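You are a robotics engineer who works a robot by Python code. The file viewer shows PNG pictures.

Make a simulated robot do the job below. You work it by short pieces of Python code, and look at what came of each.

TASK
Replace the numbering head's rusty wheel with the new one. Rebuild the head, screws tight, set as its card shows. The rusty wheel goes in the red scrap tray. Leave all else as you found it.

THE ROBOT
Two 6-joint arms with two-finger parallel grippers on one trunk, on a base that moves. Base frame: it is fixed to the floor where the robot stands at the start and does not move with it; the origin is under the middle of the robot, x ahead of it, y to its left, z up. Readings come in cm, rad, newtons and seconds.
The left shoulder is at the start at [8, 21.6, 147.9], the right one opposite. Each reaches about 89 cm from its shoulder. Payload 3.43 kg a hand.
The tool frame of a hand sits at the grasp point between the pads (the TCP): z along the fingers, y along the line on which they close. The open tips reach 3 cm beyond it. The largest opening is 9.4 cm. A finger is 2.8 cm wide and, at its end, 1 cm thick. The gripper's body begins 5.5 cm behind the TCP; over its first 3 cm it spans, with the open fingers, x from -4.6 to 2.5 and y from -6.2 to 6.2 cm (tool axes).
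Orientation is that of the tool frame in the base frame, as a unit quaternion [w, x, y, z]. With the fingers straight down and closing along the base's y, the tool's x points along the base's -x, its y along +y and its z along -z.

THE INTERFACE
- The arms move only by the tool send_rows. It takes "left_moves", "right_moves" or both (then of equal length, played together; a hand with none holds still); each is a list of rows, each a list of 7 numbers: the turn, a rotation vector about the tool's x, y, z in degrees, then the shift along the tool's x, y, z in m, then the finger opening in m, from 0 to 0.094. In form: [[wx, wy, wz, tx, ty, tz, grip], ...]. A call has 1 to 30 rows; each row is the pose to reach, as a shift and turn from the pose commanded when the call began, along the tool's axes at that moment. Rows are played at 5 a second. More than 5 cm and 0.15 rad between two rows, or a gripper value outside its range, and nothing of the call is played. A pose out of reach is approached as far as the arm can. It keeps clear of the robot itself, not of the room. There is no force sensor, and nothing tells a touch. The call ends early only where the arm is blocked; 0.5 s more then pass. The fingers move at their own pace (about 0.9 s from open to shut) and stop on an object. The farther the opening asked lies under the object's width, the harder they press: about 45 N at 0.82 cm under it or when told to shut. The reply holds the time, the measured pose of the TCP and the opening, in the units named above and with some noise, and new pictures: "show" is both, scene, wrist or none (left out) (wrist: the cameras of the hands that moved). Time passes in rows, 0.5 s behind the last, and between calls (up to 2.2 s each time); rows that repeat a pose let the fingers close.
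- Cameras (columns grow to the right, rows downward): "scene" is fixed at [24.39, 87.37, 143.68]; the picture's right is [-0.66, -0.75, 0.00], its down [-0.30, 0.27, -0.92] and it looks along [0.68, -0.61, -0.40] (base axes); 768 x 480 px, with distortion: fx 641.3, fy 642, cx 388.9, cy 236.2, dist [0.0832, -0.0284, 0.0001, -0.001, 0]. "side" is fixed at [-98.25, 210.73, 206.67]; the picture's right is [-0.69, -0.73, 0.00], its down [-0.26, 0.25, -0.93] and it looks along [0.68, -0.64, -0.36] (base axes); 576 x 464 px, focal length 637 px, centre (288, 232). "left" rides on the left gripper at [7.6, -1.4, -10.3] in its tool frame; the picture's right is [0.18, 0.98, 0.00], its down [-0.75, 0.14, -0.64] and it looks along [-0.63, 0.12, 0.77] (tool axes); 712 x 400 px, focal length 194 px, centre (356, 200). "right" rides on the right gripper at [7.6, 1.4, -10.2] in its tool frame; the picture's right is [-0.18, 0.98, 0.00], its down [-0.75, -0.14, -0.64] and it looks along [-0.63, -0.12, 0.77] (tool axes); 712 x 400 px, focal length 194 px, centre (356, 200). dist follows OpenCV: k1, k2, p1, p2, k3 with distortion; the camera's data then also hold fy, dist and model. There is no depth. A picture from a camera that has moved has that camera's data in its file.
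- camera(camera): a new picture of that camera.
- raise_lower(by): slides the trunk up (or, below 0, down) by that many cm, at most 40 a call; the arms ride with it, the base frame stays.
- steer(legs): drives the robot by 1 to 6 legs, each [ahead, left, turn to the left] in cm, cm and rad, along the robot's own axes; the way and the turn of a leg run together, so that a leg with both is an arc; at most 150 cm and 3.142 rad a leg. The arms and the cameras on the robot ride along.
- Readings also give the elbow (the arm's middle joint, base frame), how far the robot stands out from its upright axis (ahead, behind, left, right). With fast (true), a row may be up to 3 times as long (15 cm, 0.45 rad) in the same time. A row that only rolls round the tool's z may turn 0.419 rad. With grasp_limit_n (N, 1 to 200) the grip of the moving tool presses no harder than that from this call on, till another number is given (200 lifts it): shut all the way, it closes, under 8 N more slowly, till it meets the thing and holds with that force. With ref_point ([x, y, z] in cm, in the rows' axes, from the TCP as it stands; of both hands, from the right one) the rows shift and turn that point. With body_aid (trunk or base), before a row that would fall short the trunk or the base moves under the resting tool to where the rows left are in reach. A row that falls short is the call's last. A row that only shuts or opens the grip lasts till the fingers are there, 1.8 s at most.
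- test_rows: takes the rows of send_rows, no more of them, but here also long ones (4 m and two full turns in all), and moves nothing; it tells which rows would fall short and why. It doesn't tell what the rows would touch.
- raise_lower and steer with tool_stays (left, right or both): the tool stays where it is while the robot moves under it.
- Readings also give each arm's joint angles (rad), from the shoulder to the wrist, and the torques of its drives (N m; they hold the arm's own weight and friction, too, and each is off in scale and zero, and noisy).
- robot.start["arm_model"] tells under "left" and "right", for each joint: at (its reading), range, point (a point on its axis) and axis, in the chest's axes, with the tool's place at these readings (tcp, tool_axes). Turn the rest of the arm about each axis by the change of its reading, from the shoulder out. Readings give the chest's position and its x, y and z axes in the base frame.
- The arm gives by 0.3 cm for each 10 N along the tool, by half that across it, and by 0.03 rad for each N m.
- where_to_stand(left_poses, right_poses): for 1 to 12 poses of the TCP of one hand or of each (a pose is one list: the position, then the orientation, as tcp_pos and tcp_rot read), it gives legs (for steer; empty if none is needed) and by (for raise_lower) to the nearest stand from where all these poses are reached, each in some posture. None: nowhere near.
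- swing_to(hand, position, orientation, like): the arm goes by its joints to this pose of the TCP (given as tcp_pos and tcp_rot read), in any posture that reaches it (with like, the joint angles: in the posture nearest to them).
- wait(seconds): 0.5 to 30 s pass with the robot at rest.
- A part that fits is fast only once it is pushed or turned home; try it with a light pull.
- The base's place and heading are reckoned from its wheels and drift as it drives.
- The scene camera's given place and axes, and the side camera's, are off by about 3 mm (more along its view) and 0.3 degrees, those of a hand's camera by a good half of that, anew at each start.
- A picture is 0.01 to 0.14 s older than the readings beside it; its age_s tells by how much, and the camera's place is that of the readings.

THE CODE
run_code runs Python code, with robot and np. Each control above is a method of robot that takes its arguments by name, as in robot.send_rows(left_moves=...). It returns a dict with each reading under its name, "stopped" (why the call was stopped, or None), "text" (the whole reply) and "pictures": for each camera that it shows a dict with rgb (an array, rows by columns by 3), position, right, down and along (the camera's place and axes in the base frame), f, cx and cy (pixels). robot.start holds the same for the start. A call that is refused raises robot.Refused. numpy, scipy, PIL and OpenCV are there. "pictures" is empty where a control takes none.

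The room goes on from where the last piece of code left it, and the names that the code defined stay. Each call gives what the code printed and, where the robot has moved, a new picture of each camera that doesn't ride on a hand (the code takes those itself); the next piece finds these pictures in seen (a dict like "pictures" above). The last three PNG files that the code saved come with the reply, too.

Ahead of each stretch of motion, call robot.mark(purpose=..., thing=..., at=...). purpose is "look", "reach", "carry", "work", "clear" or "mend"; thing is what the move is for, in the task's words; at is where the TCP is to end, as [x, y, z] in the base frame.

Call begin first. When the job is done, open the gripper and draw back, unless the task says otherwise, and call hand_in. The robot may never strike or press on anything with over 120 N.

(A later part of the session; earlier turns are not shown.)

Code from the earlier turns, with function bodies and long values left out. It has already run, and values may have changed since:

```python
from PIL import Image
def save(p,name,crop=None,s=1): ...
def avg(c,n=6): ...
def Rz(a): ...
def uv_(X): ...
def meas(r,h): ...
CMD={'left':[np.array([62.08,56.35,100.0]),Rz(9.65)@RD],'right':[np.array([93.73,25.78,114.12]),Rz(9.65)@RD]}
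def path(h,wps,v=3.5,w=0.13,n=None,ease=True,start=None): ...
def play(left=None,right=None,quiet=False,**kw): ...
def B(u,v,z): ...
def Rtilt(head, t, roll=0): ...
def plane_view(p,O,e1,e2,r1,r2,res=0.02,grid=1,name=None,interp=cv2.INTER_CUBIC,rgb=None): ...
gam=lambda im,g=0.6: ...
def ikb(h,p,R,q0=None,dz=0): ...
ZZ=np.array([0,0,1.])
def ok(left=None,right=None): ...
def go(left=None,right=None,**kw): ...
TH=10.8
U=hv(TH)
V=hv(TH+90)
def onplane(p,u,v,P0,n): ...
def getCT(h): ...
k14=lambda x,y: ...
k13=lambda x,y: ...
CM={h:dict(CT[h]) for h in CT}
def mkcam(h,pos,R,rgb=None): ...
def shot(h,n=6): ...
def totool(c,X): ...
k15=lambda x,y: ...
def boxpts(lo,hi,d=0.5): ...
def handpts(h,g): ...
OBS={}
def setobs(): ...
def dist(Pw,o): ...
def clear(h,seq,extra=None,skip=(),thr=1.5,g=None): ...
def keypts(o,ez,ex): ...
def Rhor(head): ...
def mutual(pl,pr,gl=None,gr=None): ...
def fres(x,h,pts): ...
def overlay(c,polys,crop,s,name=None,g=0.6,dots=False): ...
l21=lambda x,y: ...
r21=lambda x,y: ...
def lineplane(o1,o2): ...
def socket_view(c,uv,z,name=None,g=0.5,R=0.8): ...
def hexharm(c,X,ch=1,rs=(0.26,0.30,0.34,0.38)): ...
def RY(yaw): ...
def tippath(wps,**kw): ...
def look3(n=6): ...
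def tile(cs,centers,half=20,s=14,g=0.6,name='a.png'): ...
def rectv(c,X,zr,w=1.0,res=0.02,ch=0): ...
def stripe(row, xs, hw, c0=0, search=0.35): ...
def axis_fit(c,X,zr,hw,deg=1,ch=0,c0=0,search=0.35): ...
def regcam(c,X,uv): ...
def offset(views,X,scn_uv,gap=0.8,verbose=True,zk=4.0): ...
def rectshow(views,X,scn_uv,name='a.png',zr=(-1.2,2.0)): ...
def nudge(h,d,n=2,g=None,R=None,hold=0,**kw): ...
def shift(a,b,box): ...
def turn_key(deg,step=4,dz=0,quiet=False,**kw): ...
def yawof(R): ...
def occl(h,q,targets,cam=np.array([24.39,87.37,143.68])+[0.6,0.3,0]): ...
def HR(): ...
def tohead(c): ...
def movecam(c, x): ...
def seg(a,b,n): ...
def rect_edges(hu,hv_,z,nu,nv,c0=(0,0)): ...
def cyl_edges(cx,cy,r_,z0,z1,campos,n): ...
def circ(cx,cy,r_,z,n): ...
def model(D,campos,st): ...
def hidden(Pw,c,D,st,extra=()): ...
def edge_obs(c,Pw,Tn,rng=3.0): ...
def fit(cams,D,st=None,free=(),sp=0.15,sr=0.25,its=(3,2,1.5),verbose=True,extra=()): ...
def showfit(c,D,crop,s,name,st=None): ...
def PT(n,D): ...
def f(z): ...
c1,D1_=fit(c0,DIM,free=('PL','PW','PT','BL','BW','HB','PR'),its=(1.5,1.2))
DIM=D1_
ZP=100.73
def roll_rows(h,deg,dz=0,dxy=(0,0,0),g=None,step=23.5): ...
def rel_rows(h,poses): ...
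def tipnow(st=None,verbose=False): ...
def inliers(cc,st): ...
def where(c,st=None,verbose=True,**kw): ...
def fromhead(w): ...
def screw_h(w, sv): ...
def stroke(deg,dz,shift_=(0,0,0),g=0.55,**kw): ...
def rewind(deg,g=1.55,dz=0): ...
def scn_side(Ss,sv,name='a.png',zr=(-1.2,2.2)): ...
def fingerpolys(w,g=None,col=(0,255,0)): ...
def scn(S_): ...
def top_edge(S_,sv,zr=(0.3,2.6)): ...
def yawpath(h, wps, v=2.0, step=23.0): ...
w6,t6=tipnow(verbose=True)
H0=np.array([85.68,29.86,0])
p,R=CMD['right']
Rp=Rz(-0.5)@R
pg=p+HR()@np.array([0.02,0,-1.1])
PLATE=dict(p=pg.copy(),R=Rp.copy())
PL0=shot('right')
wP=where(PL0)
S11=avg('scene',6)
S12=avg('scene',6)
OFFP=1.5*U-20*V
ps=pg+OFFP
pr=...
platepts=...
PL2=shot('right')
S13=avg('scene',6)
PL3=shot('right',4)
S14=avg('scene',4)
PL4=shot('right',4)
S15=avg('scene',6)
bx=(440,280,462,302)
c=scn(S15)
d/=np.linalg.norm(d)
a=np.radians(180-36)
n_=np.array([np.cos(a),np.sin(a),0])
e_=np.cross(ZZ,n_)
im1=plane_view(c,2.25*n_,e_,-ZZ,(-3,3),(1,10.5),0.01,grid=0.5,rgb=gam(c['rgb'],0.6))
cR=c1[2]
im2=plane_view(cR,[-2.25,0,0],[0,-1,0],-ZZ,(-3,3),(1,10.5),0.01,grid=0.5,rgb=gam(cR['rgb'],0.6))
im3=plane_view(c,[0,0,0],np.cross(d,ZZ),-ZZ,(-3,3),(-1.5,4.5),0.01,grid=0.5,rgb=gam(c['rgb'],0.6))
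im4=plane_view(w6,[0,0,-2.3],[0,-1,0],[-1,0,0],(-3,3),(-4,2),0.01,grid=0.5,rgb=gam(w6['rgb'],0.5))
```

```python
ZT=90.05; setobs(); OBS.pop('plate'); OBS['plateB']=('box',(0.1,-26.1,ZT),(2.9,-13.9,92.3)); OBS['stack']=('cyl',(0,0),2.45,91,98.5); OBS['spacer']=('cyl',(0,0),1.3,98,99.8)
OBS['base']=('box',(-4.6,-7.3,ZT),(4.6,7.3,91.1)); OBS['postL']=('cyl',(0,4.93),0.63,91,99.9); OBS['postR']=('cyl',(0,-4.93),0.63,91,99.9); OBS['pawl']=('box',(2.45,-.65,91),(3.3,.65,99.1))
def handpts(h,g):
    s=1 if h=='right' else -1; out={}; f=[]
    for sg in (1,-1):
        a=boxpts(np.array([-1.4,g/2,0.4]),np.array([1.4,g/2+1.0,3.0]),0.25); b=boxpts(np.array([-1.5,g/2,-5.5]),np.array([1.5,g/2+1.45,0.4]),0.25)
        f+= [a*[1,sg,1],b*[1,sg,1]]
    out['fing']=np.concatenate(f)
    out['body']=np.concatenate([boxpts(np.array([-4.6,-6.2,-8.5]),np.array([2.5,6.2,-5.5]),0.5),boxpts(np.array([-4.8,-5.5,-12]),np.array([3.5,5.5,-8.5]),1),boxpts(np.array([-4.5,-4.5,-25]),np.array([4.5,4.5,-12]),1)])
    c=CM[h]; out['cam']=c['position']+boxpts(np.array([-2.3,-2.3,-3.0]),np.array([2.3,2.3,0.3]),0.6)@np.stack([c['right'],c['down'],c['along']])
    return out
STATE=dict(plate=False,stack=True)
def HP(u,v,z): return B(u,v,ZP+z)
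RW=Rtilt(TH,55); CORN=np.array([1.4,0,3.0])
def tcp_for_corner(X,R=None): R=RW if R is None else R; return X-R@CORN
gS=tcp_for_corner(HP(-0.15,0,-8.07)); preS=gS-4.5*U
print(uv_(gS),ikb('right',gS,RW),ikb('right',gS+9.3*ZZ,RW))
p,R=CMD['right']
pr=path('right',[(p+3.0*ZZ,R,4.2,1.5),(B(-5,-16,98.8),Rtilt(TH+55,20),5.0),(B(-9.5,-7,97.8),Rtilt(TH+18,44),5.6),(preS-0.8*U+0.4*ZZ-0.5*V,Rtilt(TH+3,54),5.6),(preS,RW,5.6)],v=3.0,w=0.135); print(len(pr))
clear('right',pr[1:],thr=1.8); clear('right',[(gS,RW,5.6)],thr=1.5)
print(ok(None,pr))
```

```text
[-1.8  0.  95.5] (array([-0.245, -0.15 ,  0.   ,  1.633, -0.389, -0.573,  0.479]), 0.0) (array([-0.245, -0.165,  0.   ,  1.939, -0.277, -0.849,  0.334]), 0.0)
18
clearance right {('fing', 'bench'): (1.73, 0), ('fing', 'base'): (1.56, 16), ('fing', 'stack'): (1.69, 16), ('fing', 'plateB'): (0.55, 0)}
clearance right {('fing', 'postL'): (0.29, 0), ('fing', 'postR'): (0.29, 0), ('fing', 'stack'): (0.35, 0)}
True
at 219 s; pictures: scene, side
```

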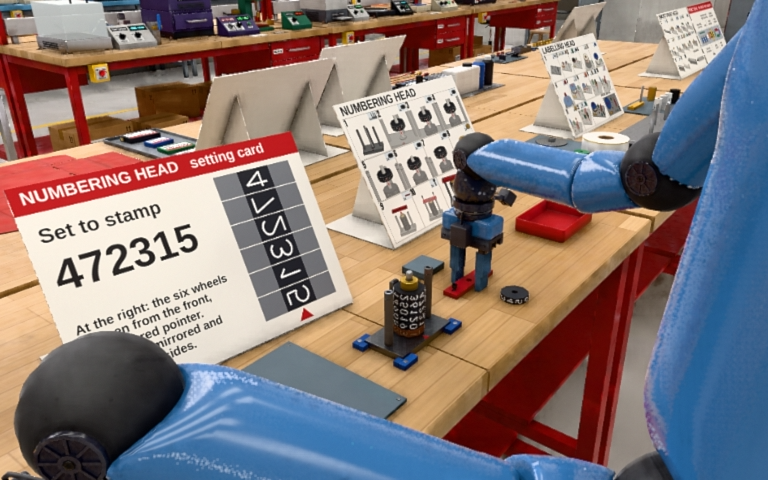

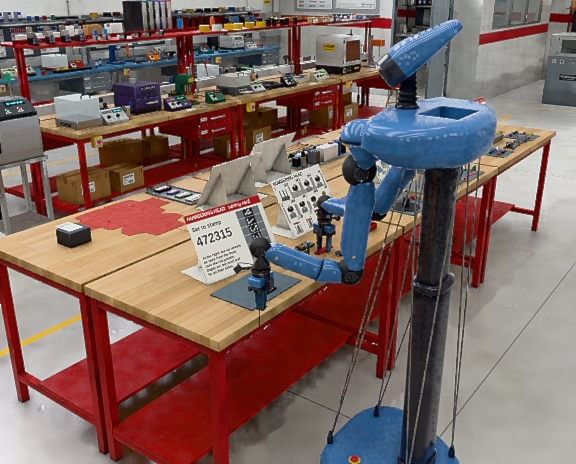

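```python
import inspect
S=avg('scene',4); save(S,'s.png',s=2)
c=shot('right',3); save(c,'r.png',s=2)
c=shot('left',3); save(c,'l.png',s=2)
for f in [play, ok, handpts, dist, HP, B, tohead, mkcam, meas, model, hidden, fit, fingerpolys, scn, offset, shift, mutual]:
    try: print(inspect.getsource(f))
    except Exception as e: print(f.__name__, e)
print(DIM, STATE, OBS.keys())
```

```text
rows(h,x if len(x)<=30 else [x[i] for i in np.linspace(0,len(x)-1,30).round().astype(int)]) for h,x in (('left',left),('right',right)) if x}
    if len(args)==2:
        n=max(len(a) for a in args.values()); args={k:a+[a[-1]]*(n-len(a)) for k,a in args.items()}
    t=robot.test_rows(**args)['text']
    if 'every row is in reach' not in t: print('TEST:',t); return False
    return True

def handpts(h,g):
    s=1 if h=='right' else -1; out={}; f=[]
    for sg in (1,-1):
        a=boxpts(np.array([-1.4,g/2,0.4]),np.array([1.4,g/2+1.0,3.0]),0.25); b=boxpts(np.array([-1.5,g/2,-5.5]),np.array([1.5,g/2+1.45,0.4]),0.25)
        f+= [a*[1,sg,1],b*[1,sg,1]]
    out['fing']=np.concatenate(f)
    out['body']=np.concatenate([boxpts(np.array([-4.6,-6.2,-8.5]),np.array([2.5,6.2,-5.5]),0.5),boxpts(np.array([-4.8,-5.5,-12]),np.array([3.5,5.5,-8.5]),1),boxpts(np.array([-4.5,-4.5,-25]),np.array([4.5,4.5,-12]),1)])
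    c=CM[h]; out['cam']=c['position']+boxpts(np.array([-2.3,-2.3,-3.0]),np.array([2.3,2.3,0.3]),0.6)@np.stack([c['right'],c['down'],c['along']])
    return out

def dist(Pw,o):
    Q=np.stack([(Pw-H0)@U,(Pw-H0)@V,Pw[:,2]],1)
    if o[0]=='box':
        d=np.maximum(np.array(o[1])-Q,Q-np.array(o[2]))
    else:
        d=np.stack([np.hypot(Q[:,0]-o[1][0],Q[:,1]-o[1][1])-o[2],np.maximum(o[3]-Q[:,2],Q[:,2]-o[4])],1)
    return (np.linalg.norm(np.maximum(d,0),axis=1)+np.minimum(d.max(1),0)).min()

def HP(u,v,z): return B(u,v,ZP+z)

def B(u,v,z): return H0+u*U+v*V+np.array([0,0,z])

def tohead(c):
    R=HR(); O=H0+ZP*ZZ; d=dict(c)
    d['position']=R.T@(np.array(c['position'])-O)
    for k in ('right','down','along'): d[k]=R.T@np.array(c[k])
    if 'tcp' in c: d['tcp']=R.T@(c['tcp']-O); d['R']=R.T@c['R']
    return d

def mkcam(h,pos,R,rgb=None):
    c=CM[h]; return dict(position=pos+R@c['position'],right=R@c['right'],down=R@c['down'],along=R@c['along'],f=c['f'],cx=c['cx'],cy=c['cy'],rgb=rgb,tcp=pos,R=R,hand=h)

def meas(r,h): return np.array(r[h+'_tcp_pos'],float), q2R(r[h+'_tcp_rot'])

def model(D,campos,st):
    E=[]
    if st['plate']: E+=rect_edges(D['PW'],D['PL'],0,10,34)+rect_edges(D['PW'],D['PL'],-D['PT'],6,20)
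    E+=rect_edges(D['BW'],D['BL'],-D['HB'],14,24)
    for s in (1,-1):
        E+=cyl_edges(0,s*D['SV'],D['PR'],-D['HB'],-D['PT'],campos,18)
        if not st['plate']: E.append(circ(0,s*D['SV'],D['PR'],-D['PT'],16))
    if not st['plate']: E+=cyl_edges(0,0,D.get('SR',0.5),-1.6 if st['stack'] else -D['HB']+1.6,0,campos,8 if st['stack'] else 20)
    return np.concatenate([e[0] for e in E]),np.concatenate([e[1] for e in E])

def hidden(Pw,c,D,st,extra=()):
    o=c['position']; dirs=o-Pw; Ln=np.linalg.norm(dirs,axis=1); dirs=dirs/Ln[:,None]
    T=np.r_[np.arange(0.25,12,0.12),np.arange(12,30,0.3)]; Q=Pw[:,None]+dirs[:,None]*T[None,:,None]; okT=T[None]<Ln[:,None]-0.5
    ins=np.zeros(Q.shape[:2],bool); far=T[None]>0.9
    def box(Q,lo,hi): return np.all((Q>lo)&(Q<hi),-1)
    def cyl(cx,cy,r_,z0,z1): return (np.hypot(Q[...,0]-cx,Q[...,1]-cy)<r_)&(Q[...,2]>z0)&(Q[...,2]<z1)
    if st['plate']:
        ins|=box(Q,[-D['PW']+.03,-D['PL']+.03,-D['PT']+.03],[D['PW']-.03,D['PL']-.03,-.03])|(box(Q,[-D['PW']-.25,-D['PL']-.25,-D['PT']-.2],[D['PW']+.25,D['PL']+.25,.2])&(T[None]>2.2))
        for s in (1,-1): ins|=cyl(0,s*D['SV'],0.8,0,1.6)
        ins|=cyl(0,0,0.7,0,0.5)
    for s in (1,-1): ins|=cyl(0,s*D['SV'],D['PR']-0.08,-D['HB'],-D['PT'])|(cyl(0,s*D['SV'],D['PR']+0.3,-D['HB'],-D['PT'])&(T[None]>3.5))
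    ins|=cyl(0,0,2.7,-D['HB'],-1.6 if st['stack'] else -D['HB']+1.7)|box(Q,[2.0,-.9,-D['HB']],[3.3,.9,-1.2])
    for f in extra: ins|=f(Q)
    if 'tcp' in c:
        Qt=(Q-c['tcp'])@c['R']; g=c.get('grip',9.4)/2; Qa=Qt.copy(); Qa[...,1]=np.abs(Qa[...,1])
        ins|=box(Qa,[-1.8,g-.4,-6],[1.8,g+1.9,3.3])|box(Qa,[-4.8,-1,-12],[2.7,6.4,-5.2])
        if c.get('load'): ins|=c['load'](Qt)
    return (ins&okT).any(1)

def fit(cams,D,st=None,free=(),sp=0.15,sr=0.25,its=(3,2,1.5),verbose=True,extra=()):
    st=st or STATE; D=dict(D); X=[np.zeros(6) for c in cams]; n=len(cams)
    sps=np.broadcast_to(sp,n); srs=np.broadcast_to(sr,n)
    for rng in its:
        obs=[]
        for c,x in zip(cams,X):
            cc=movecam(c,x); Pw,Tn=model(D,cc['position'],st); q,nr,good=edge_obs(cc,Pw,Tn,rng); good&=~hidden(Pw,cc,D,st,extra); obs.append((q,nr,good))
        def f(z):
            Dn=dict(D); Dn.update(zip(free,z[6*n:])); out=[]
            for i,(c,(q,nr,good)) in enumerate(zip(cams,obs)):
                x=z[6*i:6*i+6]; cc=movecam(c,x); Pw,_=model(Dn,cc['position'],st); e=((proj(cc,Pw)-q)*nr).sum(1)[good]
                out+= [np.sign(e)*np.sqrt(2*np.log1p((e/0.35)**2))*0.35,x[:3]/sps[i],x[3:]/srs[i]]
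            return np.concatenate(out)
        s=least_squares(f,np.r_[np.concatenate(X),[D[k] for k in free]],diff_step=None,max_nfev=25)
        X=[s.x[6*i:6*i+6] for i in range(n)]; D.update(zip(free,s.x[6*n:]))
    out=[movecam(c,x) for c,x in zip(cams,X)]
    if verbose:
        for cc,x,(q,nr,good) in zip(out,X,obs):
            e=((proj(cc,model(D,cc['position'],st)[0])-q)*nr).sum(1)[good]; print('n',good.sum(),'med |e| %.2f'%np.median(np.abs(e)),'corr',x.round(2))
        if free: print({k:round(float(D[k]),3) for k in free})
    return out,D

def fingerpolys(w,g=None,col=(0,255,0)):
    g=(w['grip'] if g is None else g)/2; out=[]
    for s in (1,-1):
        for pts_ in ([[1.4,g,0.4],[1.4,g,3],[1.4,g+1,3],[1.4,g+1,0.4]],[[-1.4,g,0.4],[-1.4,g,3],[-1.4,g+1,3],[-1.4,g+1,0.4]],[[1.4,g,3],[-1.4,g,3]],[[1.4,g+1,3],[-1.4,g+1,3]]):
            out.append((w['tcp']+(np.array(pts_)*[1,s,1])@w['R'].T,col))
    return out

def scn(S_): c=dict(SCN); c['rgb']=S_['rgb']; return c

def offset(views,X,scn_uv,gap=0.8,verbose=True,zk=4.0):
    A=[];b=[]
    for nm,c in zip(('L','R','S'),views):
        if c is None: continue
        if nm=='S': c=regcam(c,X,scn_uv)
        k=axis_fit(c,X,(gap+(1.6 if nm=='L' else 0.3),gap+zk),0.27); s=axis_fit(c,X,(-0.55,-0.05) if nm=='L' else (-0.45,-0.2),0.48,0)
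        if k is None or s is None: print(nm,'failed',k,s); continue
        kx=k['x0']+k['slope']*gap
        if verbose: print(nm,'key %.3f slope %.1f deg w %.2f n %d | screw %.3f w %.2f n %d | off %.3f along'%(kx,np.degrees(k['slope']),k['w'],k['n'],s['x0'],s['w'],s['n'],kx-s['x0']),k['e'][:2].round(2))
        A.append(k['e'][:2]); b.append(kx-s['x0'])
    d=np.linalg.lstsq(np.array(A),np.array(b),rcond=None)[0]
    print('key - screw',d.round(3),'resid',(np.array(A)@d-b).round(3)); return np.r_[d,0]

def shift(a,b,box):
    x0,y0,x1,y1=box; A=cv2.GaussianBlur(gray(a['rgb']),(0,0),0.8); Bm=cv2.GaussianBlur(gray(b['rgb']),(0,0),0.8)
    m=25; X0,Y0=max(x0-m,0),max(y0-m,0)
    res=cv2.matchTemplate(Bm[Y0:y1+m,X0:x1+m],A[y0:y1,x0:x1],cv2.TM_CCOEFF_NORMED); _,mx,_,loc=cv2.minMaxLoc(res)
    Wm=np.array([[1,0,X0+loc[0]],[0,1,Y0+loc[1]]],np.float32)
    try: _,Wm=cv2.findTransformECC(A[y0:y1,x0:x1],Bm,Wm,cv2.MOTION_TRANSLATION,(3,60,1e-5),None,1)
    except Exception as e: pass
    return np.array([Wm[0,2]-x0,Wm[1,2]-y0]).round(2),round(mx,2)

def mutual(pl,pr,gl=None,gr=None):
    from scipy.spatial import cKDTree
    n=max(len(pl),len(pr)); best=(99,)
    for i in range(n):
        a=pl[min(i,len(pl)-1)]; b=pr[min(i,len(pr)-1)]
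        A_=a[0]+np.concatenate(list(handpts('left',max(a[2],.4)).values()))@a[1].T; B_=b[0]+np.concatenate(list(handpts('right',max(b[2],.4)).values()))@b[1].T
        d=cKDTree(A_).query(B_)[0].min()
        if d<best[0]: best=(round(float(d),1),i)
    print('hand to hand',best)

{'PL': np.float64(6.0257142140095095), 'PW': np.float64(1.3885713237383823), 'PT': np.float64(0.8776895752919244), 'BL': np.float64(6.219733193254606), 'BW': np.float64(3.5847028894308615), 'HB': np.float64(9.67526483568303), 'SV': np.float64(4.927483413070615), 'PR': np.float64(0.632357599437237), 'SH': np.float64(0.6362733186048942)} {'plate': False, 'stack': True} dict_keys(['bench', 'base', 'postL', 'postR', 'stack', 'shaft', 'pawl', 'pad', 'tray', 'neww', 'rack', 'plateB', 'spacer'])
at 219 s; pictures: s.png, r.png, l.png
```

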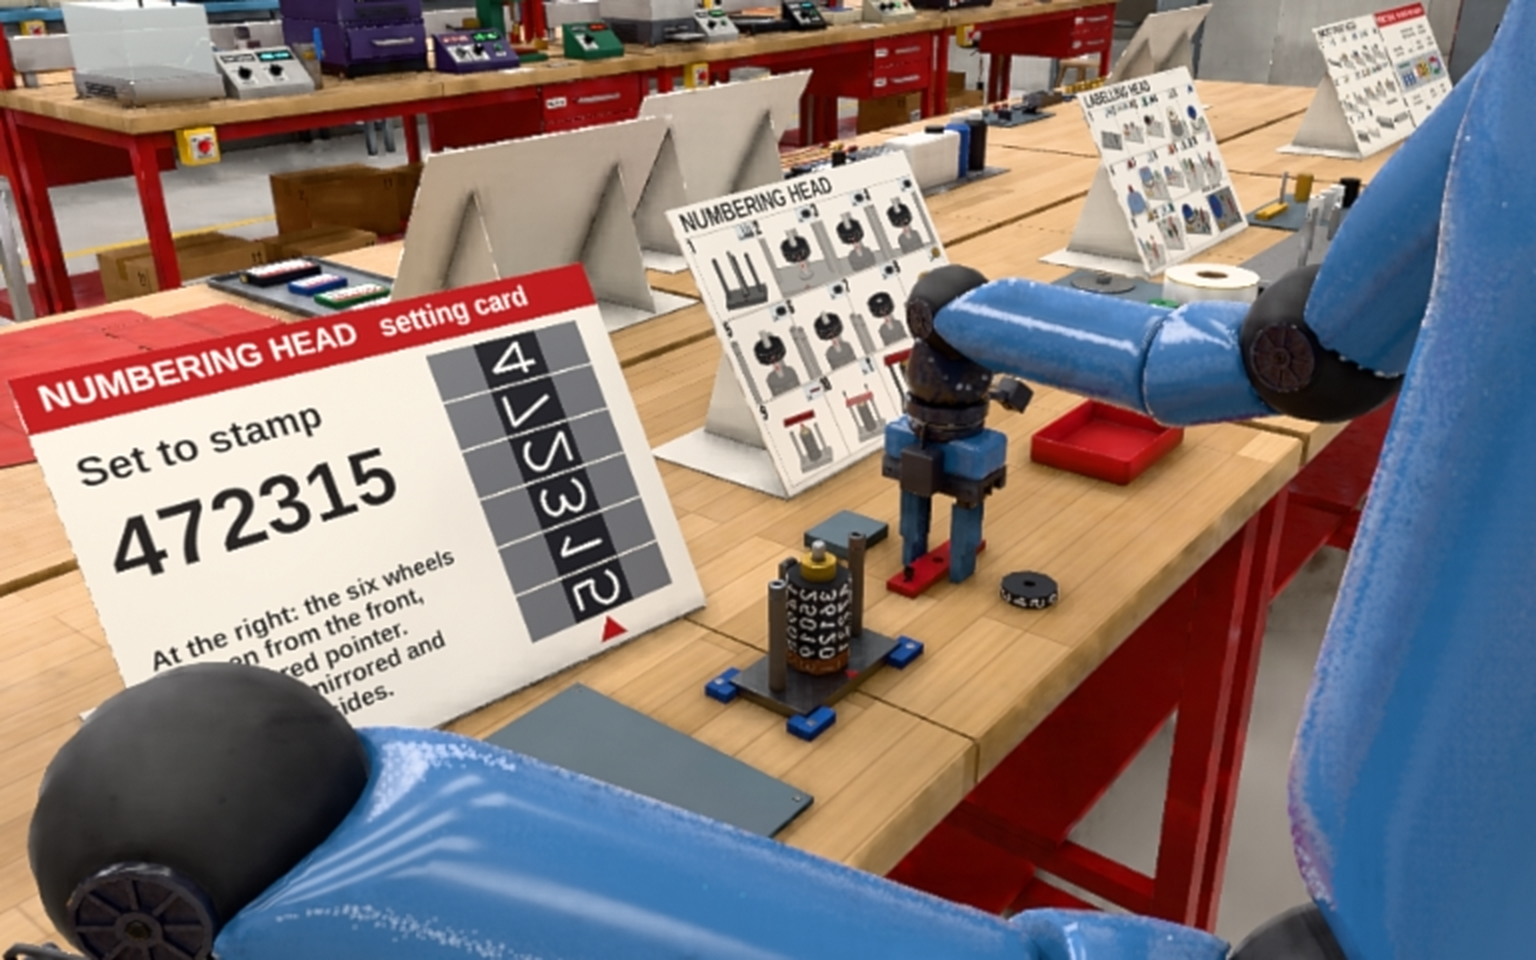

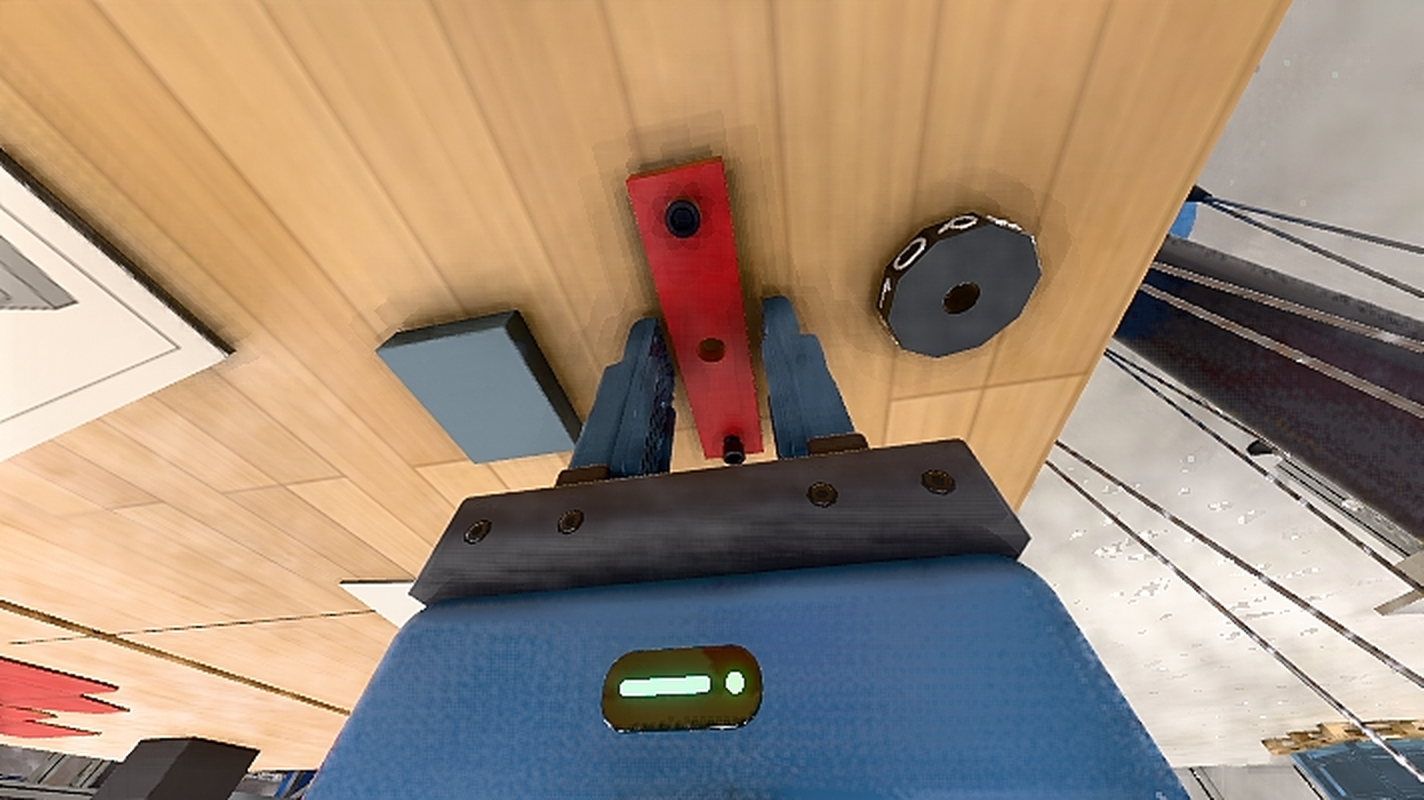

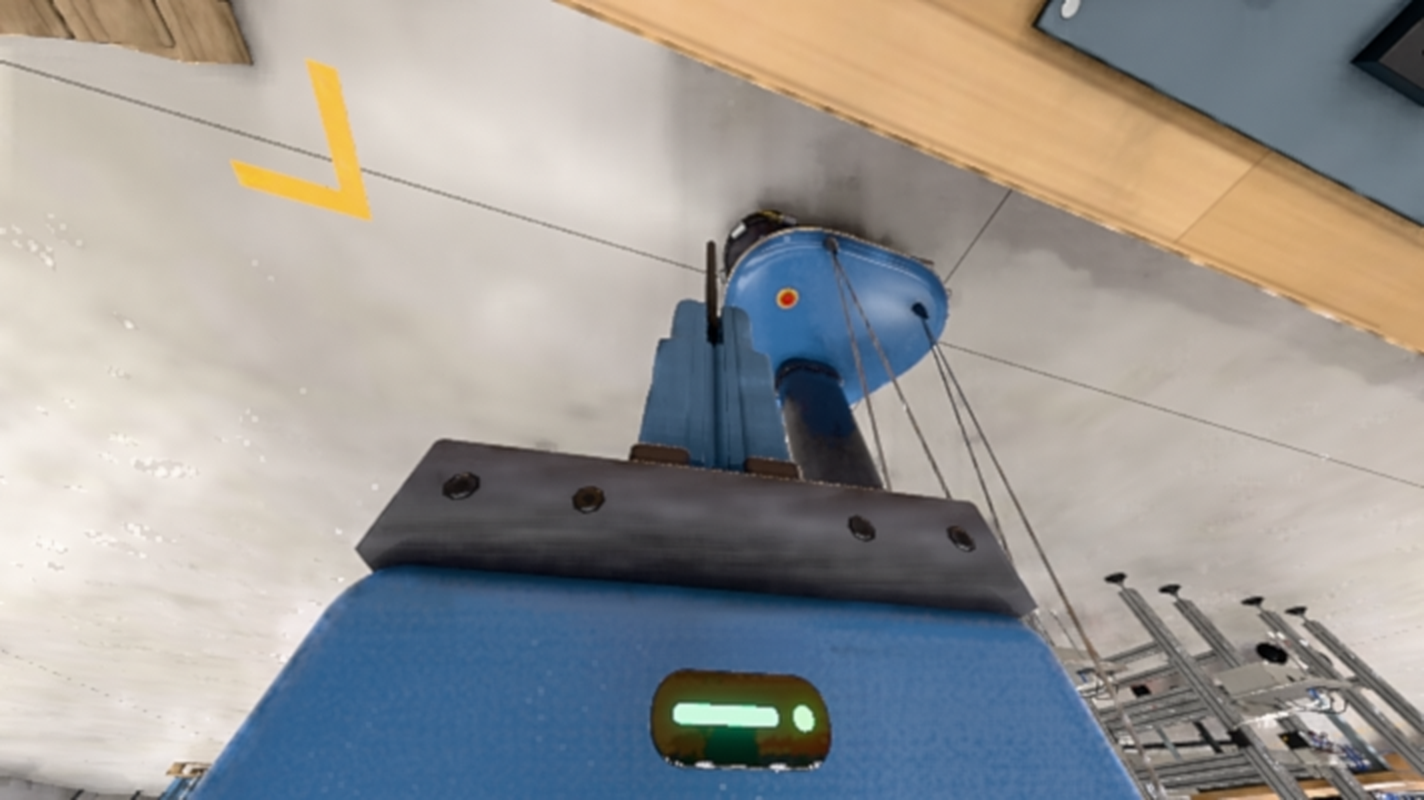

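```python
robot.mark(purpose="reach",thing="upper five wheels",at=[float(x) for x in gS])
r=go(right=pr)
w,t=tipnow(verbose=True)
print('meas',tohead(shot('right',1))['tcp'].round(2),'cmd',(HR().T@(CMD['right'][0]-H0-ZP*ZZ)).round(2))
showfit(w,DIM,(200,0,560,260),4,'a.png')
save(w,'b.png',s=2)
```

```text
right t 222.8 pos [79.34 28.69 95.61] err [-0.15  0.01  0.08] rot err [0.1 0.1 0.2] grip 5.58 
   q [-0.29, -0.274, 0.0, 1.744, -0.45, -0.576, 0.559] tau [0.91, 3.62, -0.43, 6.07, -0.33, 1.17, -0.06] chest z 150.12
inliers 38 of 49 corr [-0.12 -0.15 -0.02] tcp [-6.563 -0.107 -5.152]
tip in head frame [-4.109 -0.094 -6.877] yaw 0.1
meas [-6.45  0.04 -5.12] cmd [-6.3  0.  -5.2]
at 223 s; pictures: scene, side, a.png, b.png
```

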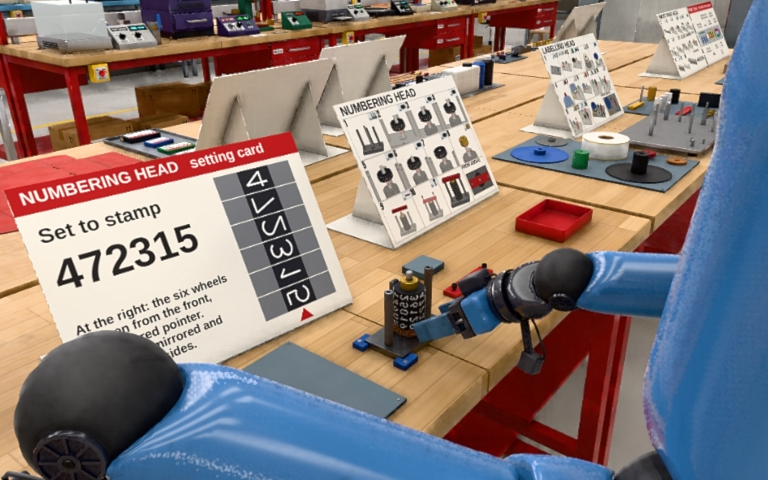

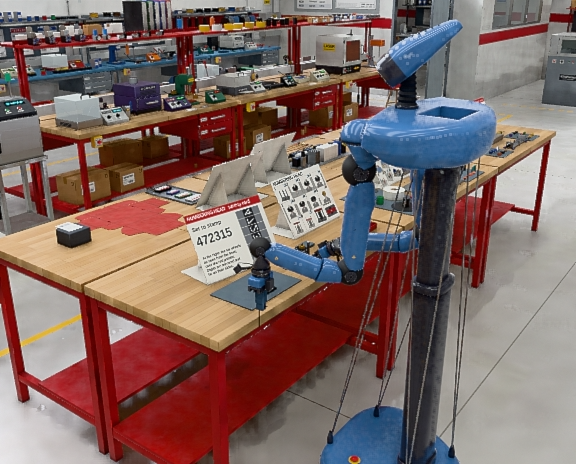

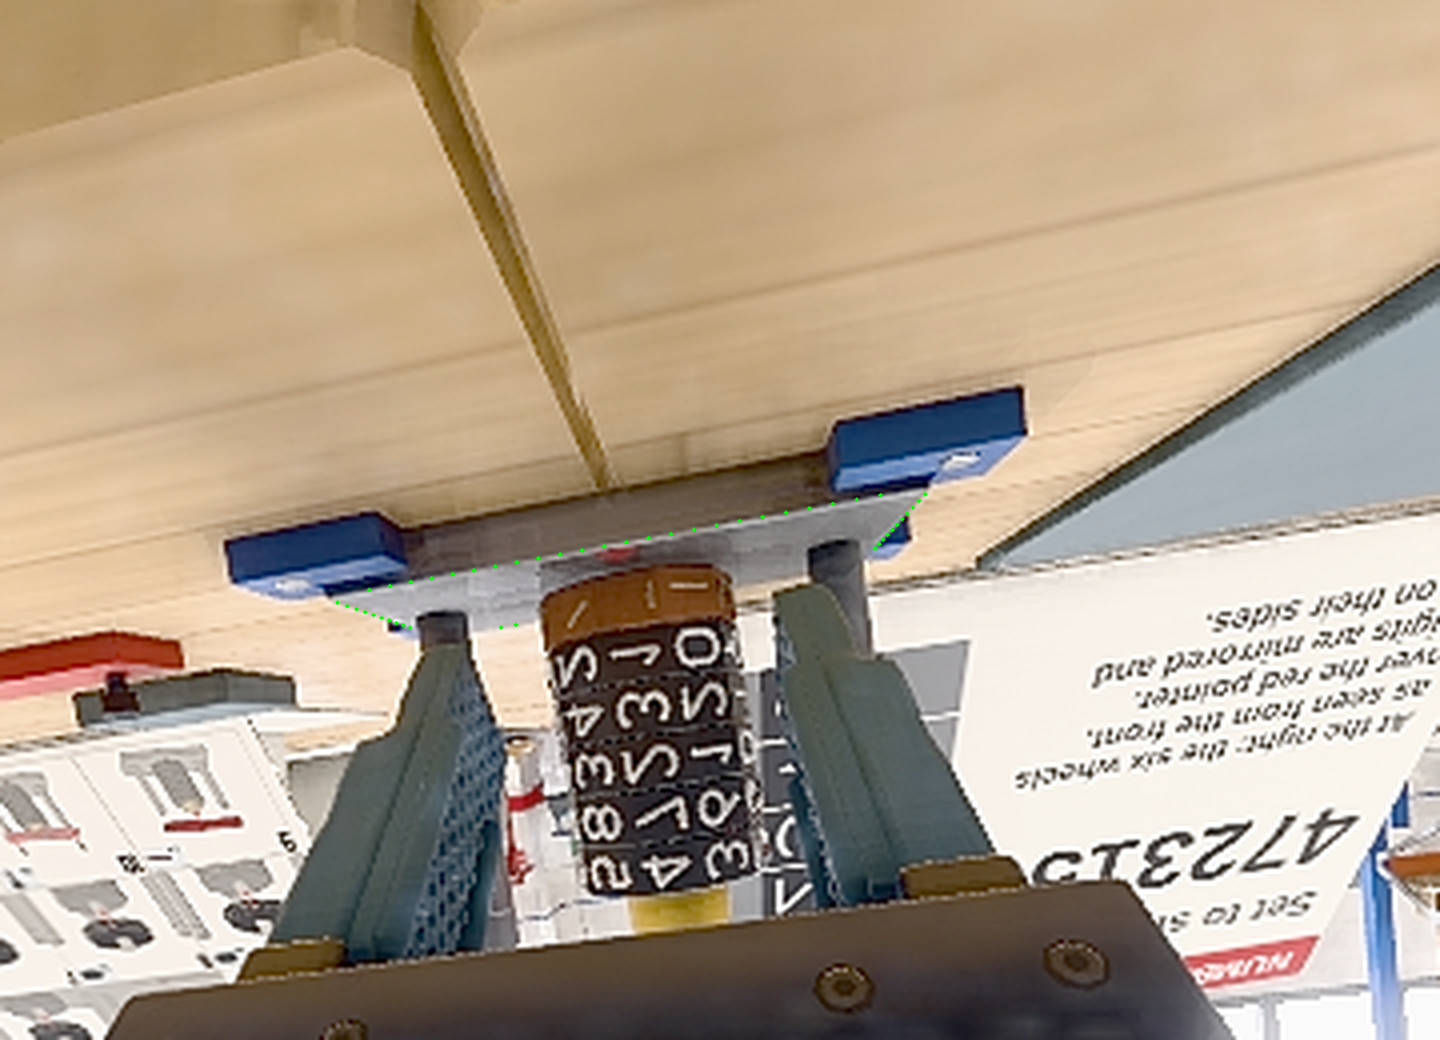

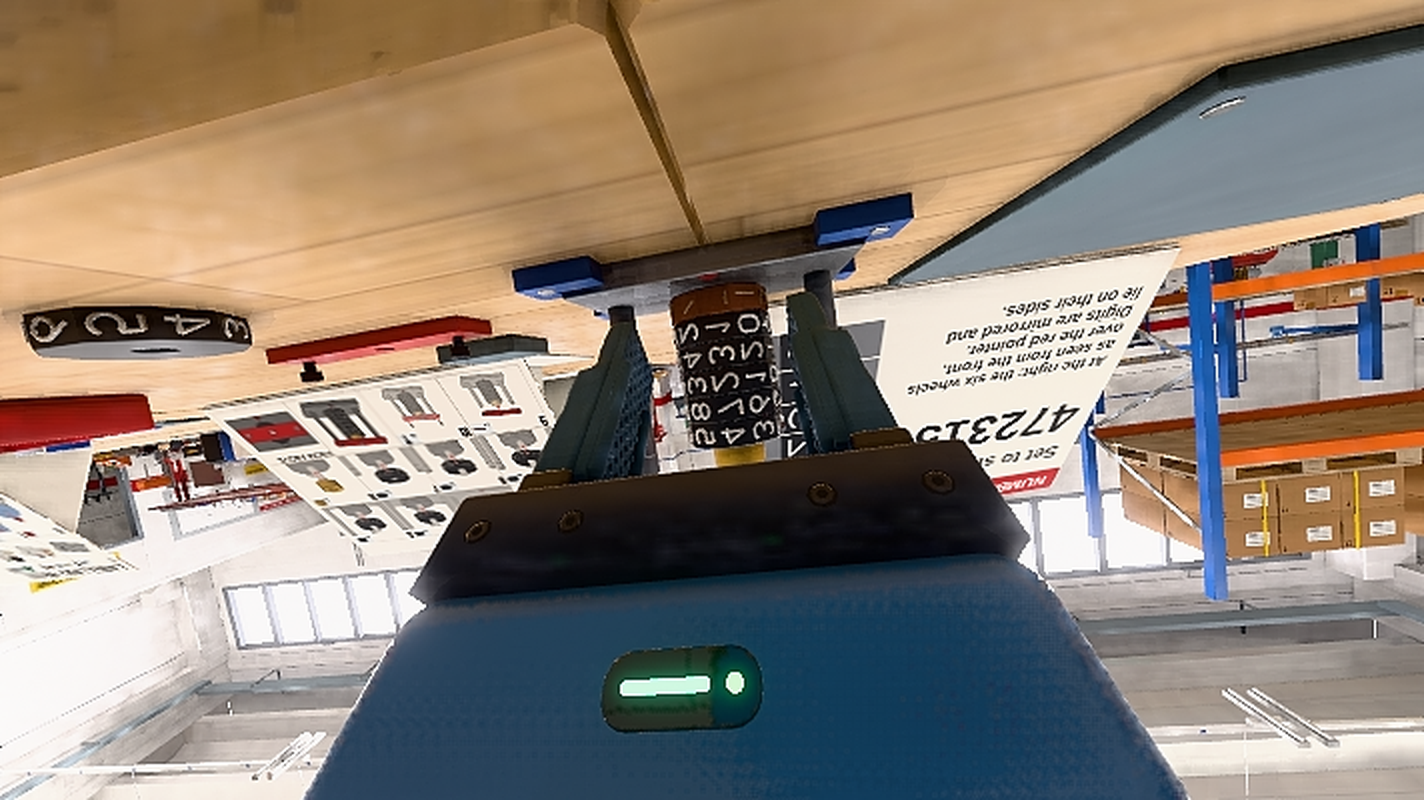

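```python
cS0=shot('right',10); wS0=where(cS0)
def front(w,u=-2.33,name=None,vr=(6.5,-6.5),zr=(1,-11),res=0.012,g=0.7):
    return plane_view(w,[u,0,0],[0,-1,0],[0,0,-1],(-vr[0],-vr[1]),(-zr[0],-zr[1]),res=res,name=name,rgb=gam(w['rgb'],g))
front(wS0,name='a.png'); 
front(wS0,u=0,name='b.png')
overlay(wS0,fingerpolys(wS0),(260,120,460,260),7,'c.png')
print(CORN, HR().T@RW)
```

```text
inliers 38 of 49 corr [-0.12 -0.15 -0.02] tcp [-6.562 -0.107 -5.152]
[1.4 0.  3. ] [[-5.73576436e-01 -2.28775083e-17  8.19152044e-01]
 [-2.51708633e-17  1.00000000e+00  2.80613016e-17]
 [-8.19152044e-01  0.00000000e+00 -5.73576436e-01]]
at 223 s; pictures: a.png, b.png, c.png
```

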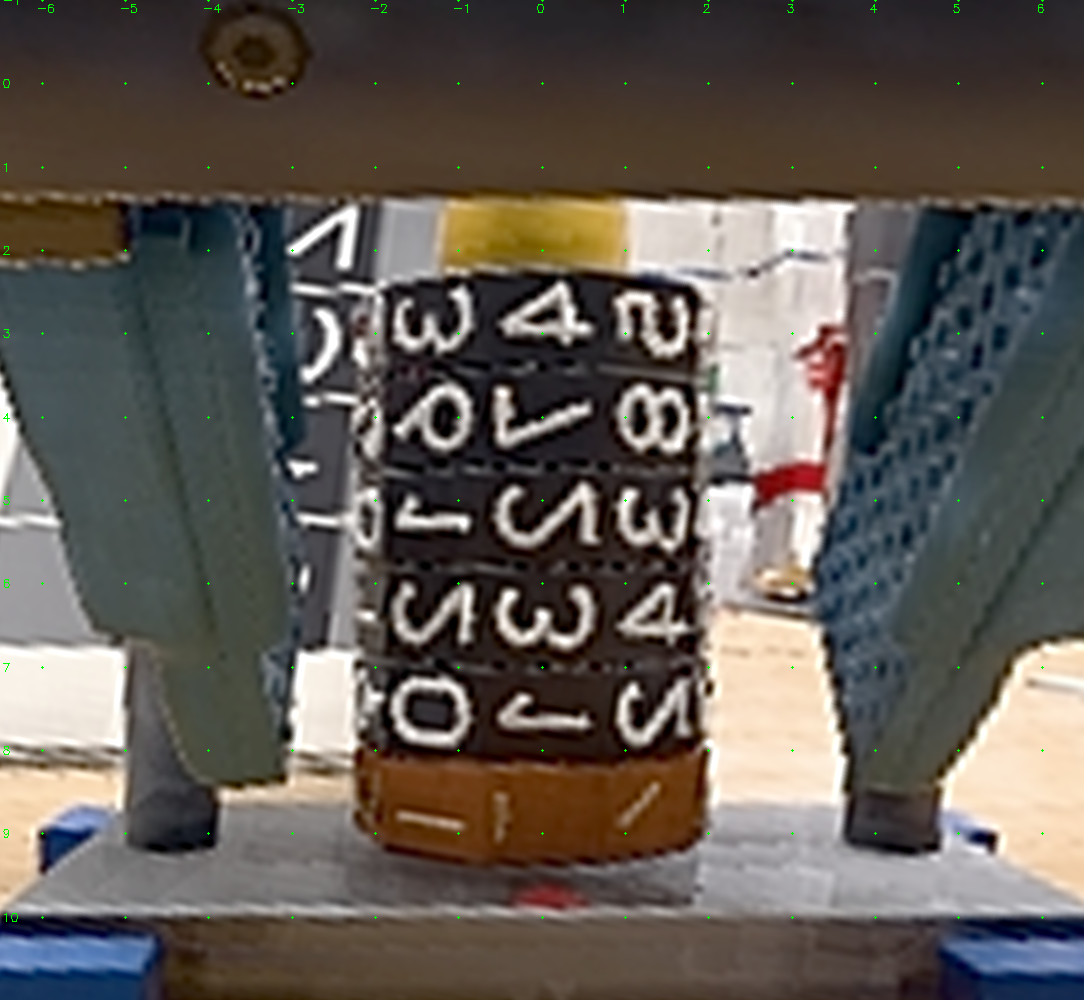

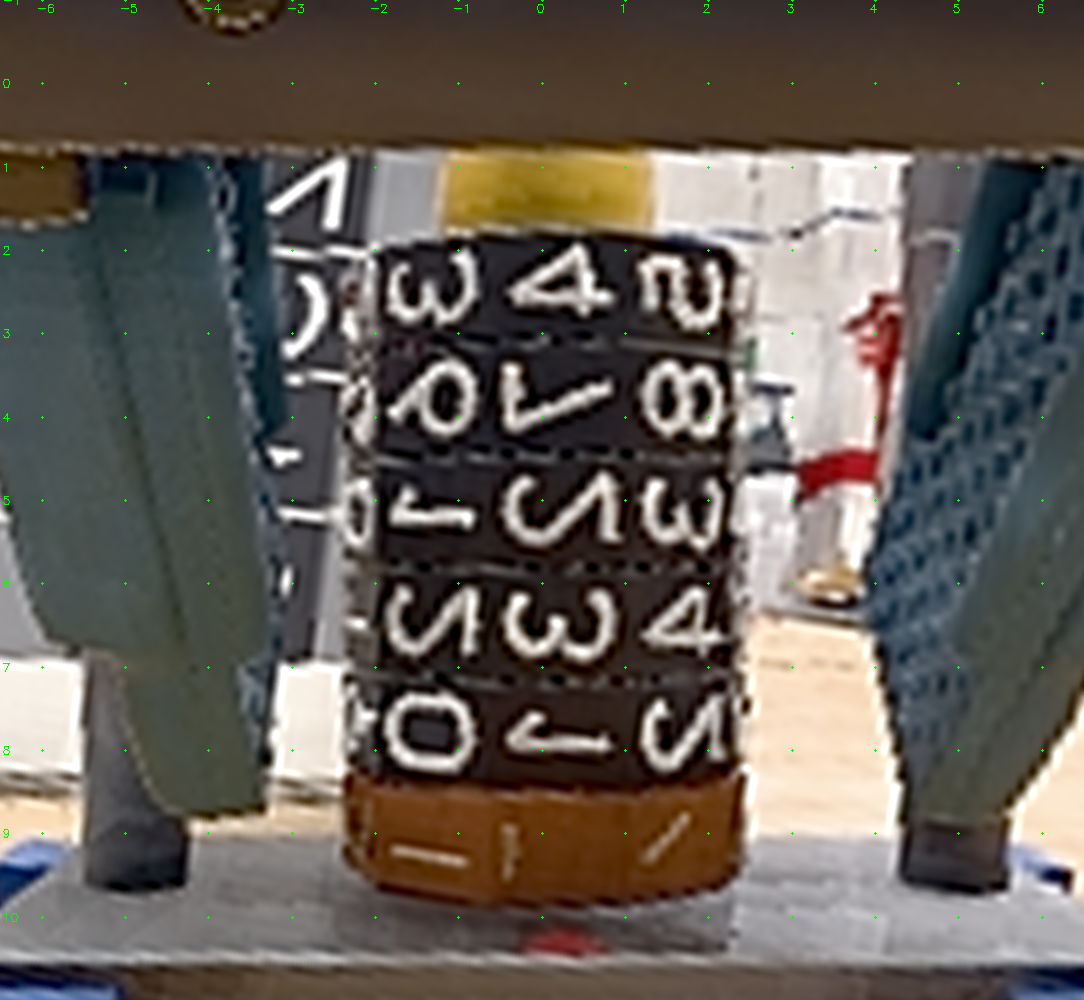

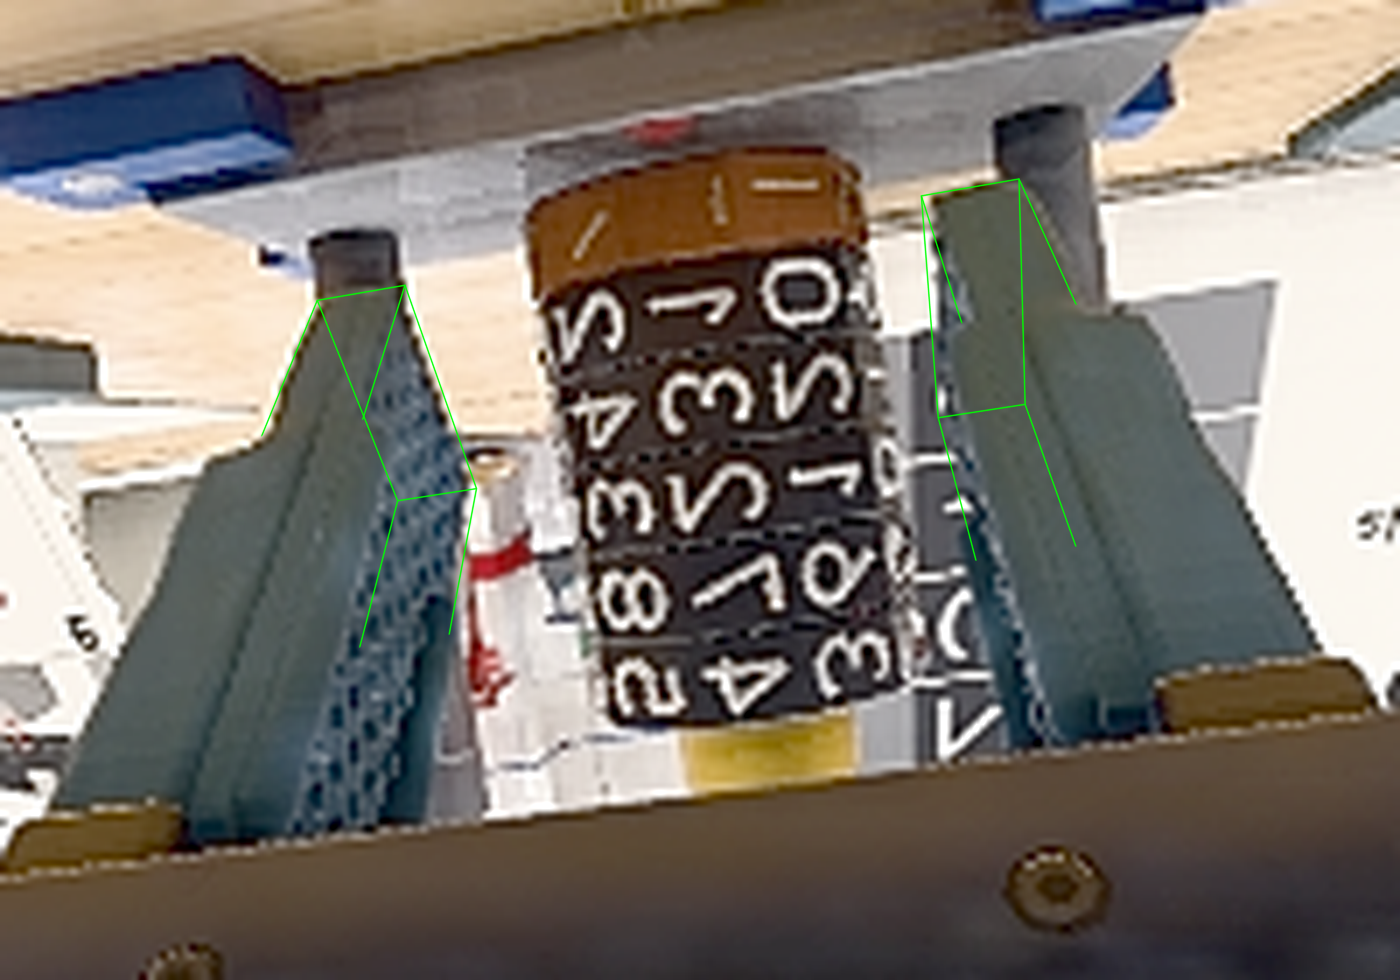

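```python
def hcorner(w): return w['tcp']+w['R']@CORN
d=np.array([-0.15,0,-8.05])-hcorner(wS0); print(d)
dW=HR()@d
tgt=CMD['right'][0]+dW
p0=CMD['right'][0]
seq=path('right',[(p0+HR()@np.array([1.5,d[1],d[2]]),None,None),(tgt,None,None)],v=1.6)
robot.mark(purpose="reach",thing="upper five wheels",at=[float(x) for x in tgt])
r=go(right=seq)
cS1=shot('right',10); wS1=where(cS1); print('corner',hcorner(wS1).round(3))
front(wS1,u=0,name='a.png'); front(wS1,name='b.png')
overlay(wS1,fingerpolys(wS1),(260,100,460,260),6,'c.png')
```

```text
[ 4.76348728  0.09515974 -0.02757621]
right t 224.3 pos [83.93 29.68 95.44] err [-0.22  0.02 -0.06] rot err [-0.1  0.1  0. ] grip 5.58 
   q [-0.244, -0.147, 0.0, 1.628, -0.382, -0.571, 0.473] tau [0.6, 6.57, -0.2, 6.69, -0.26, 0.97, -0.04] chest z 150.17
inliers 51 of 64 corr [ 0.02 -0.1   0.05] tcp [-1.735  0.045 -5.288]
corner [-0.094  0.042 -8.163]
at 224 s; pictures: scene, side, a.png, b.png, c.png
```

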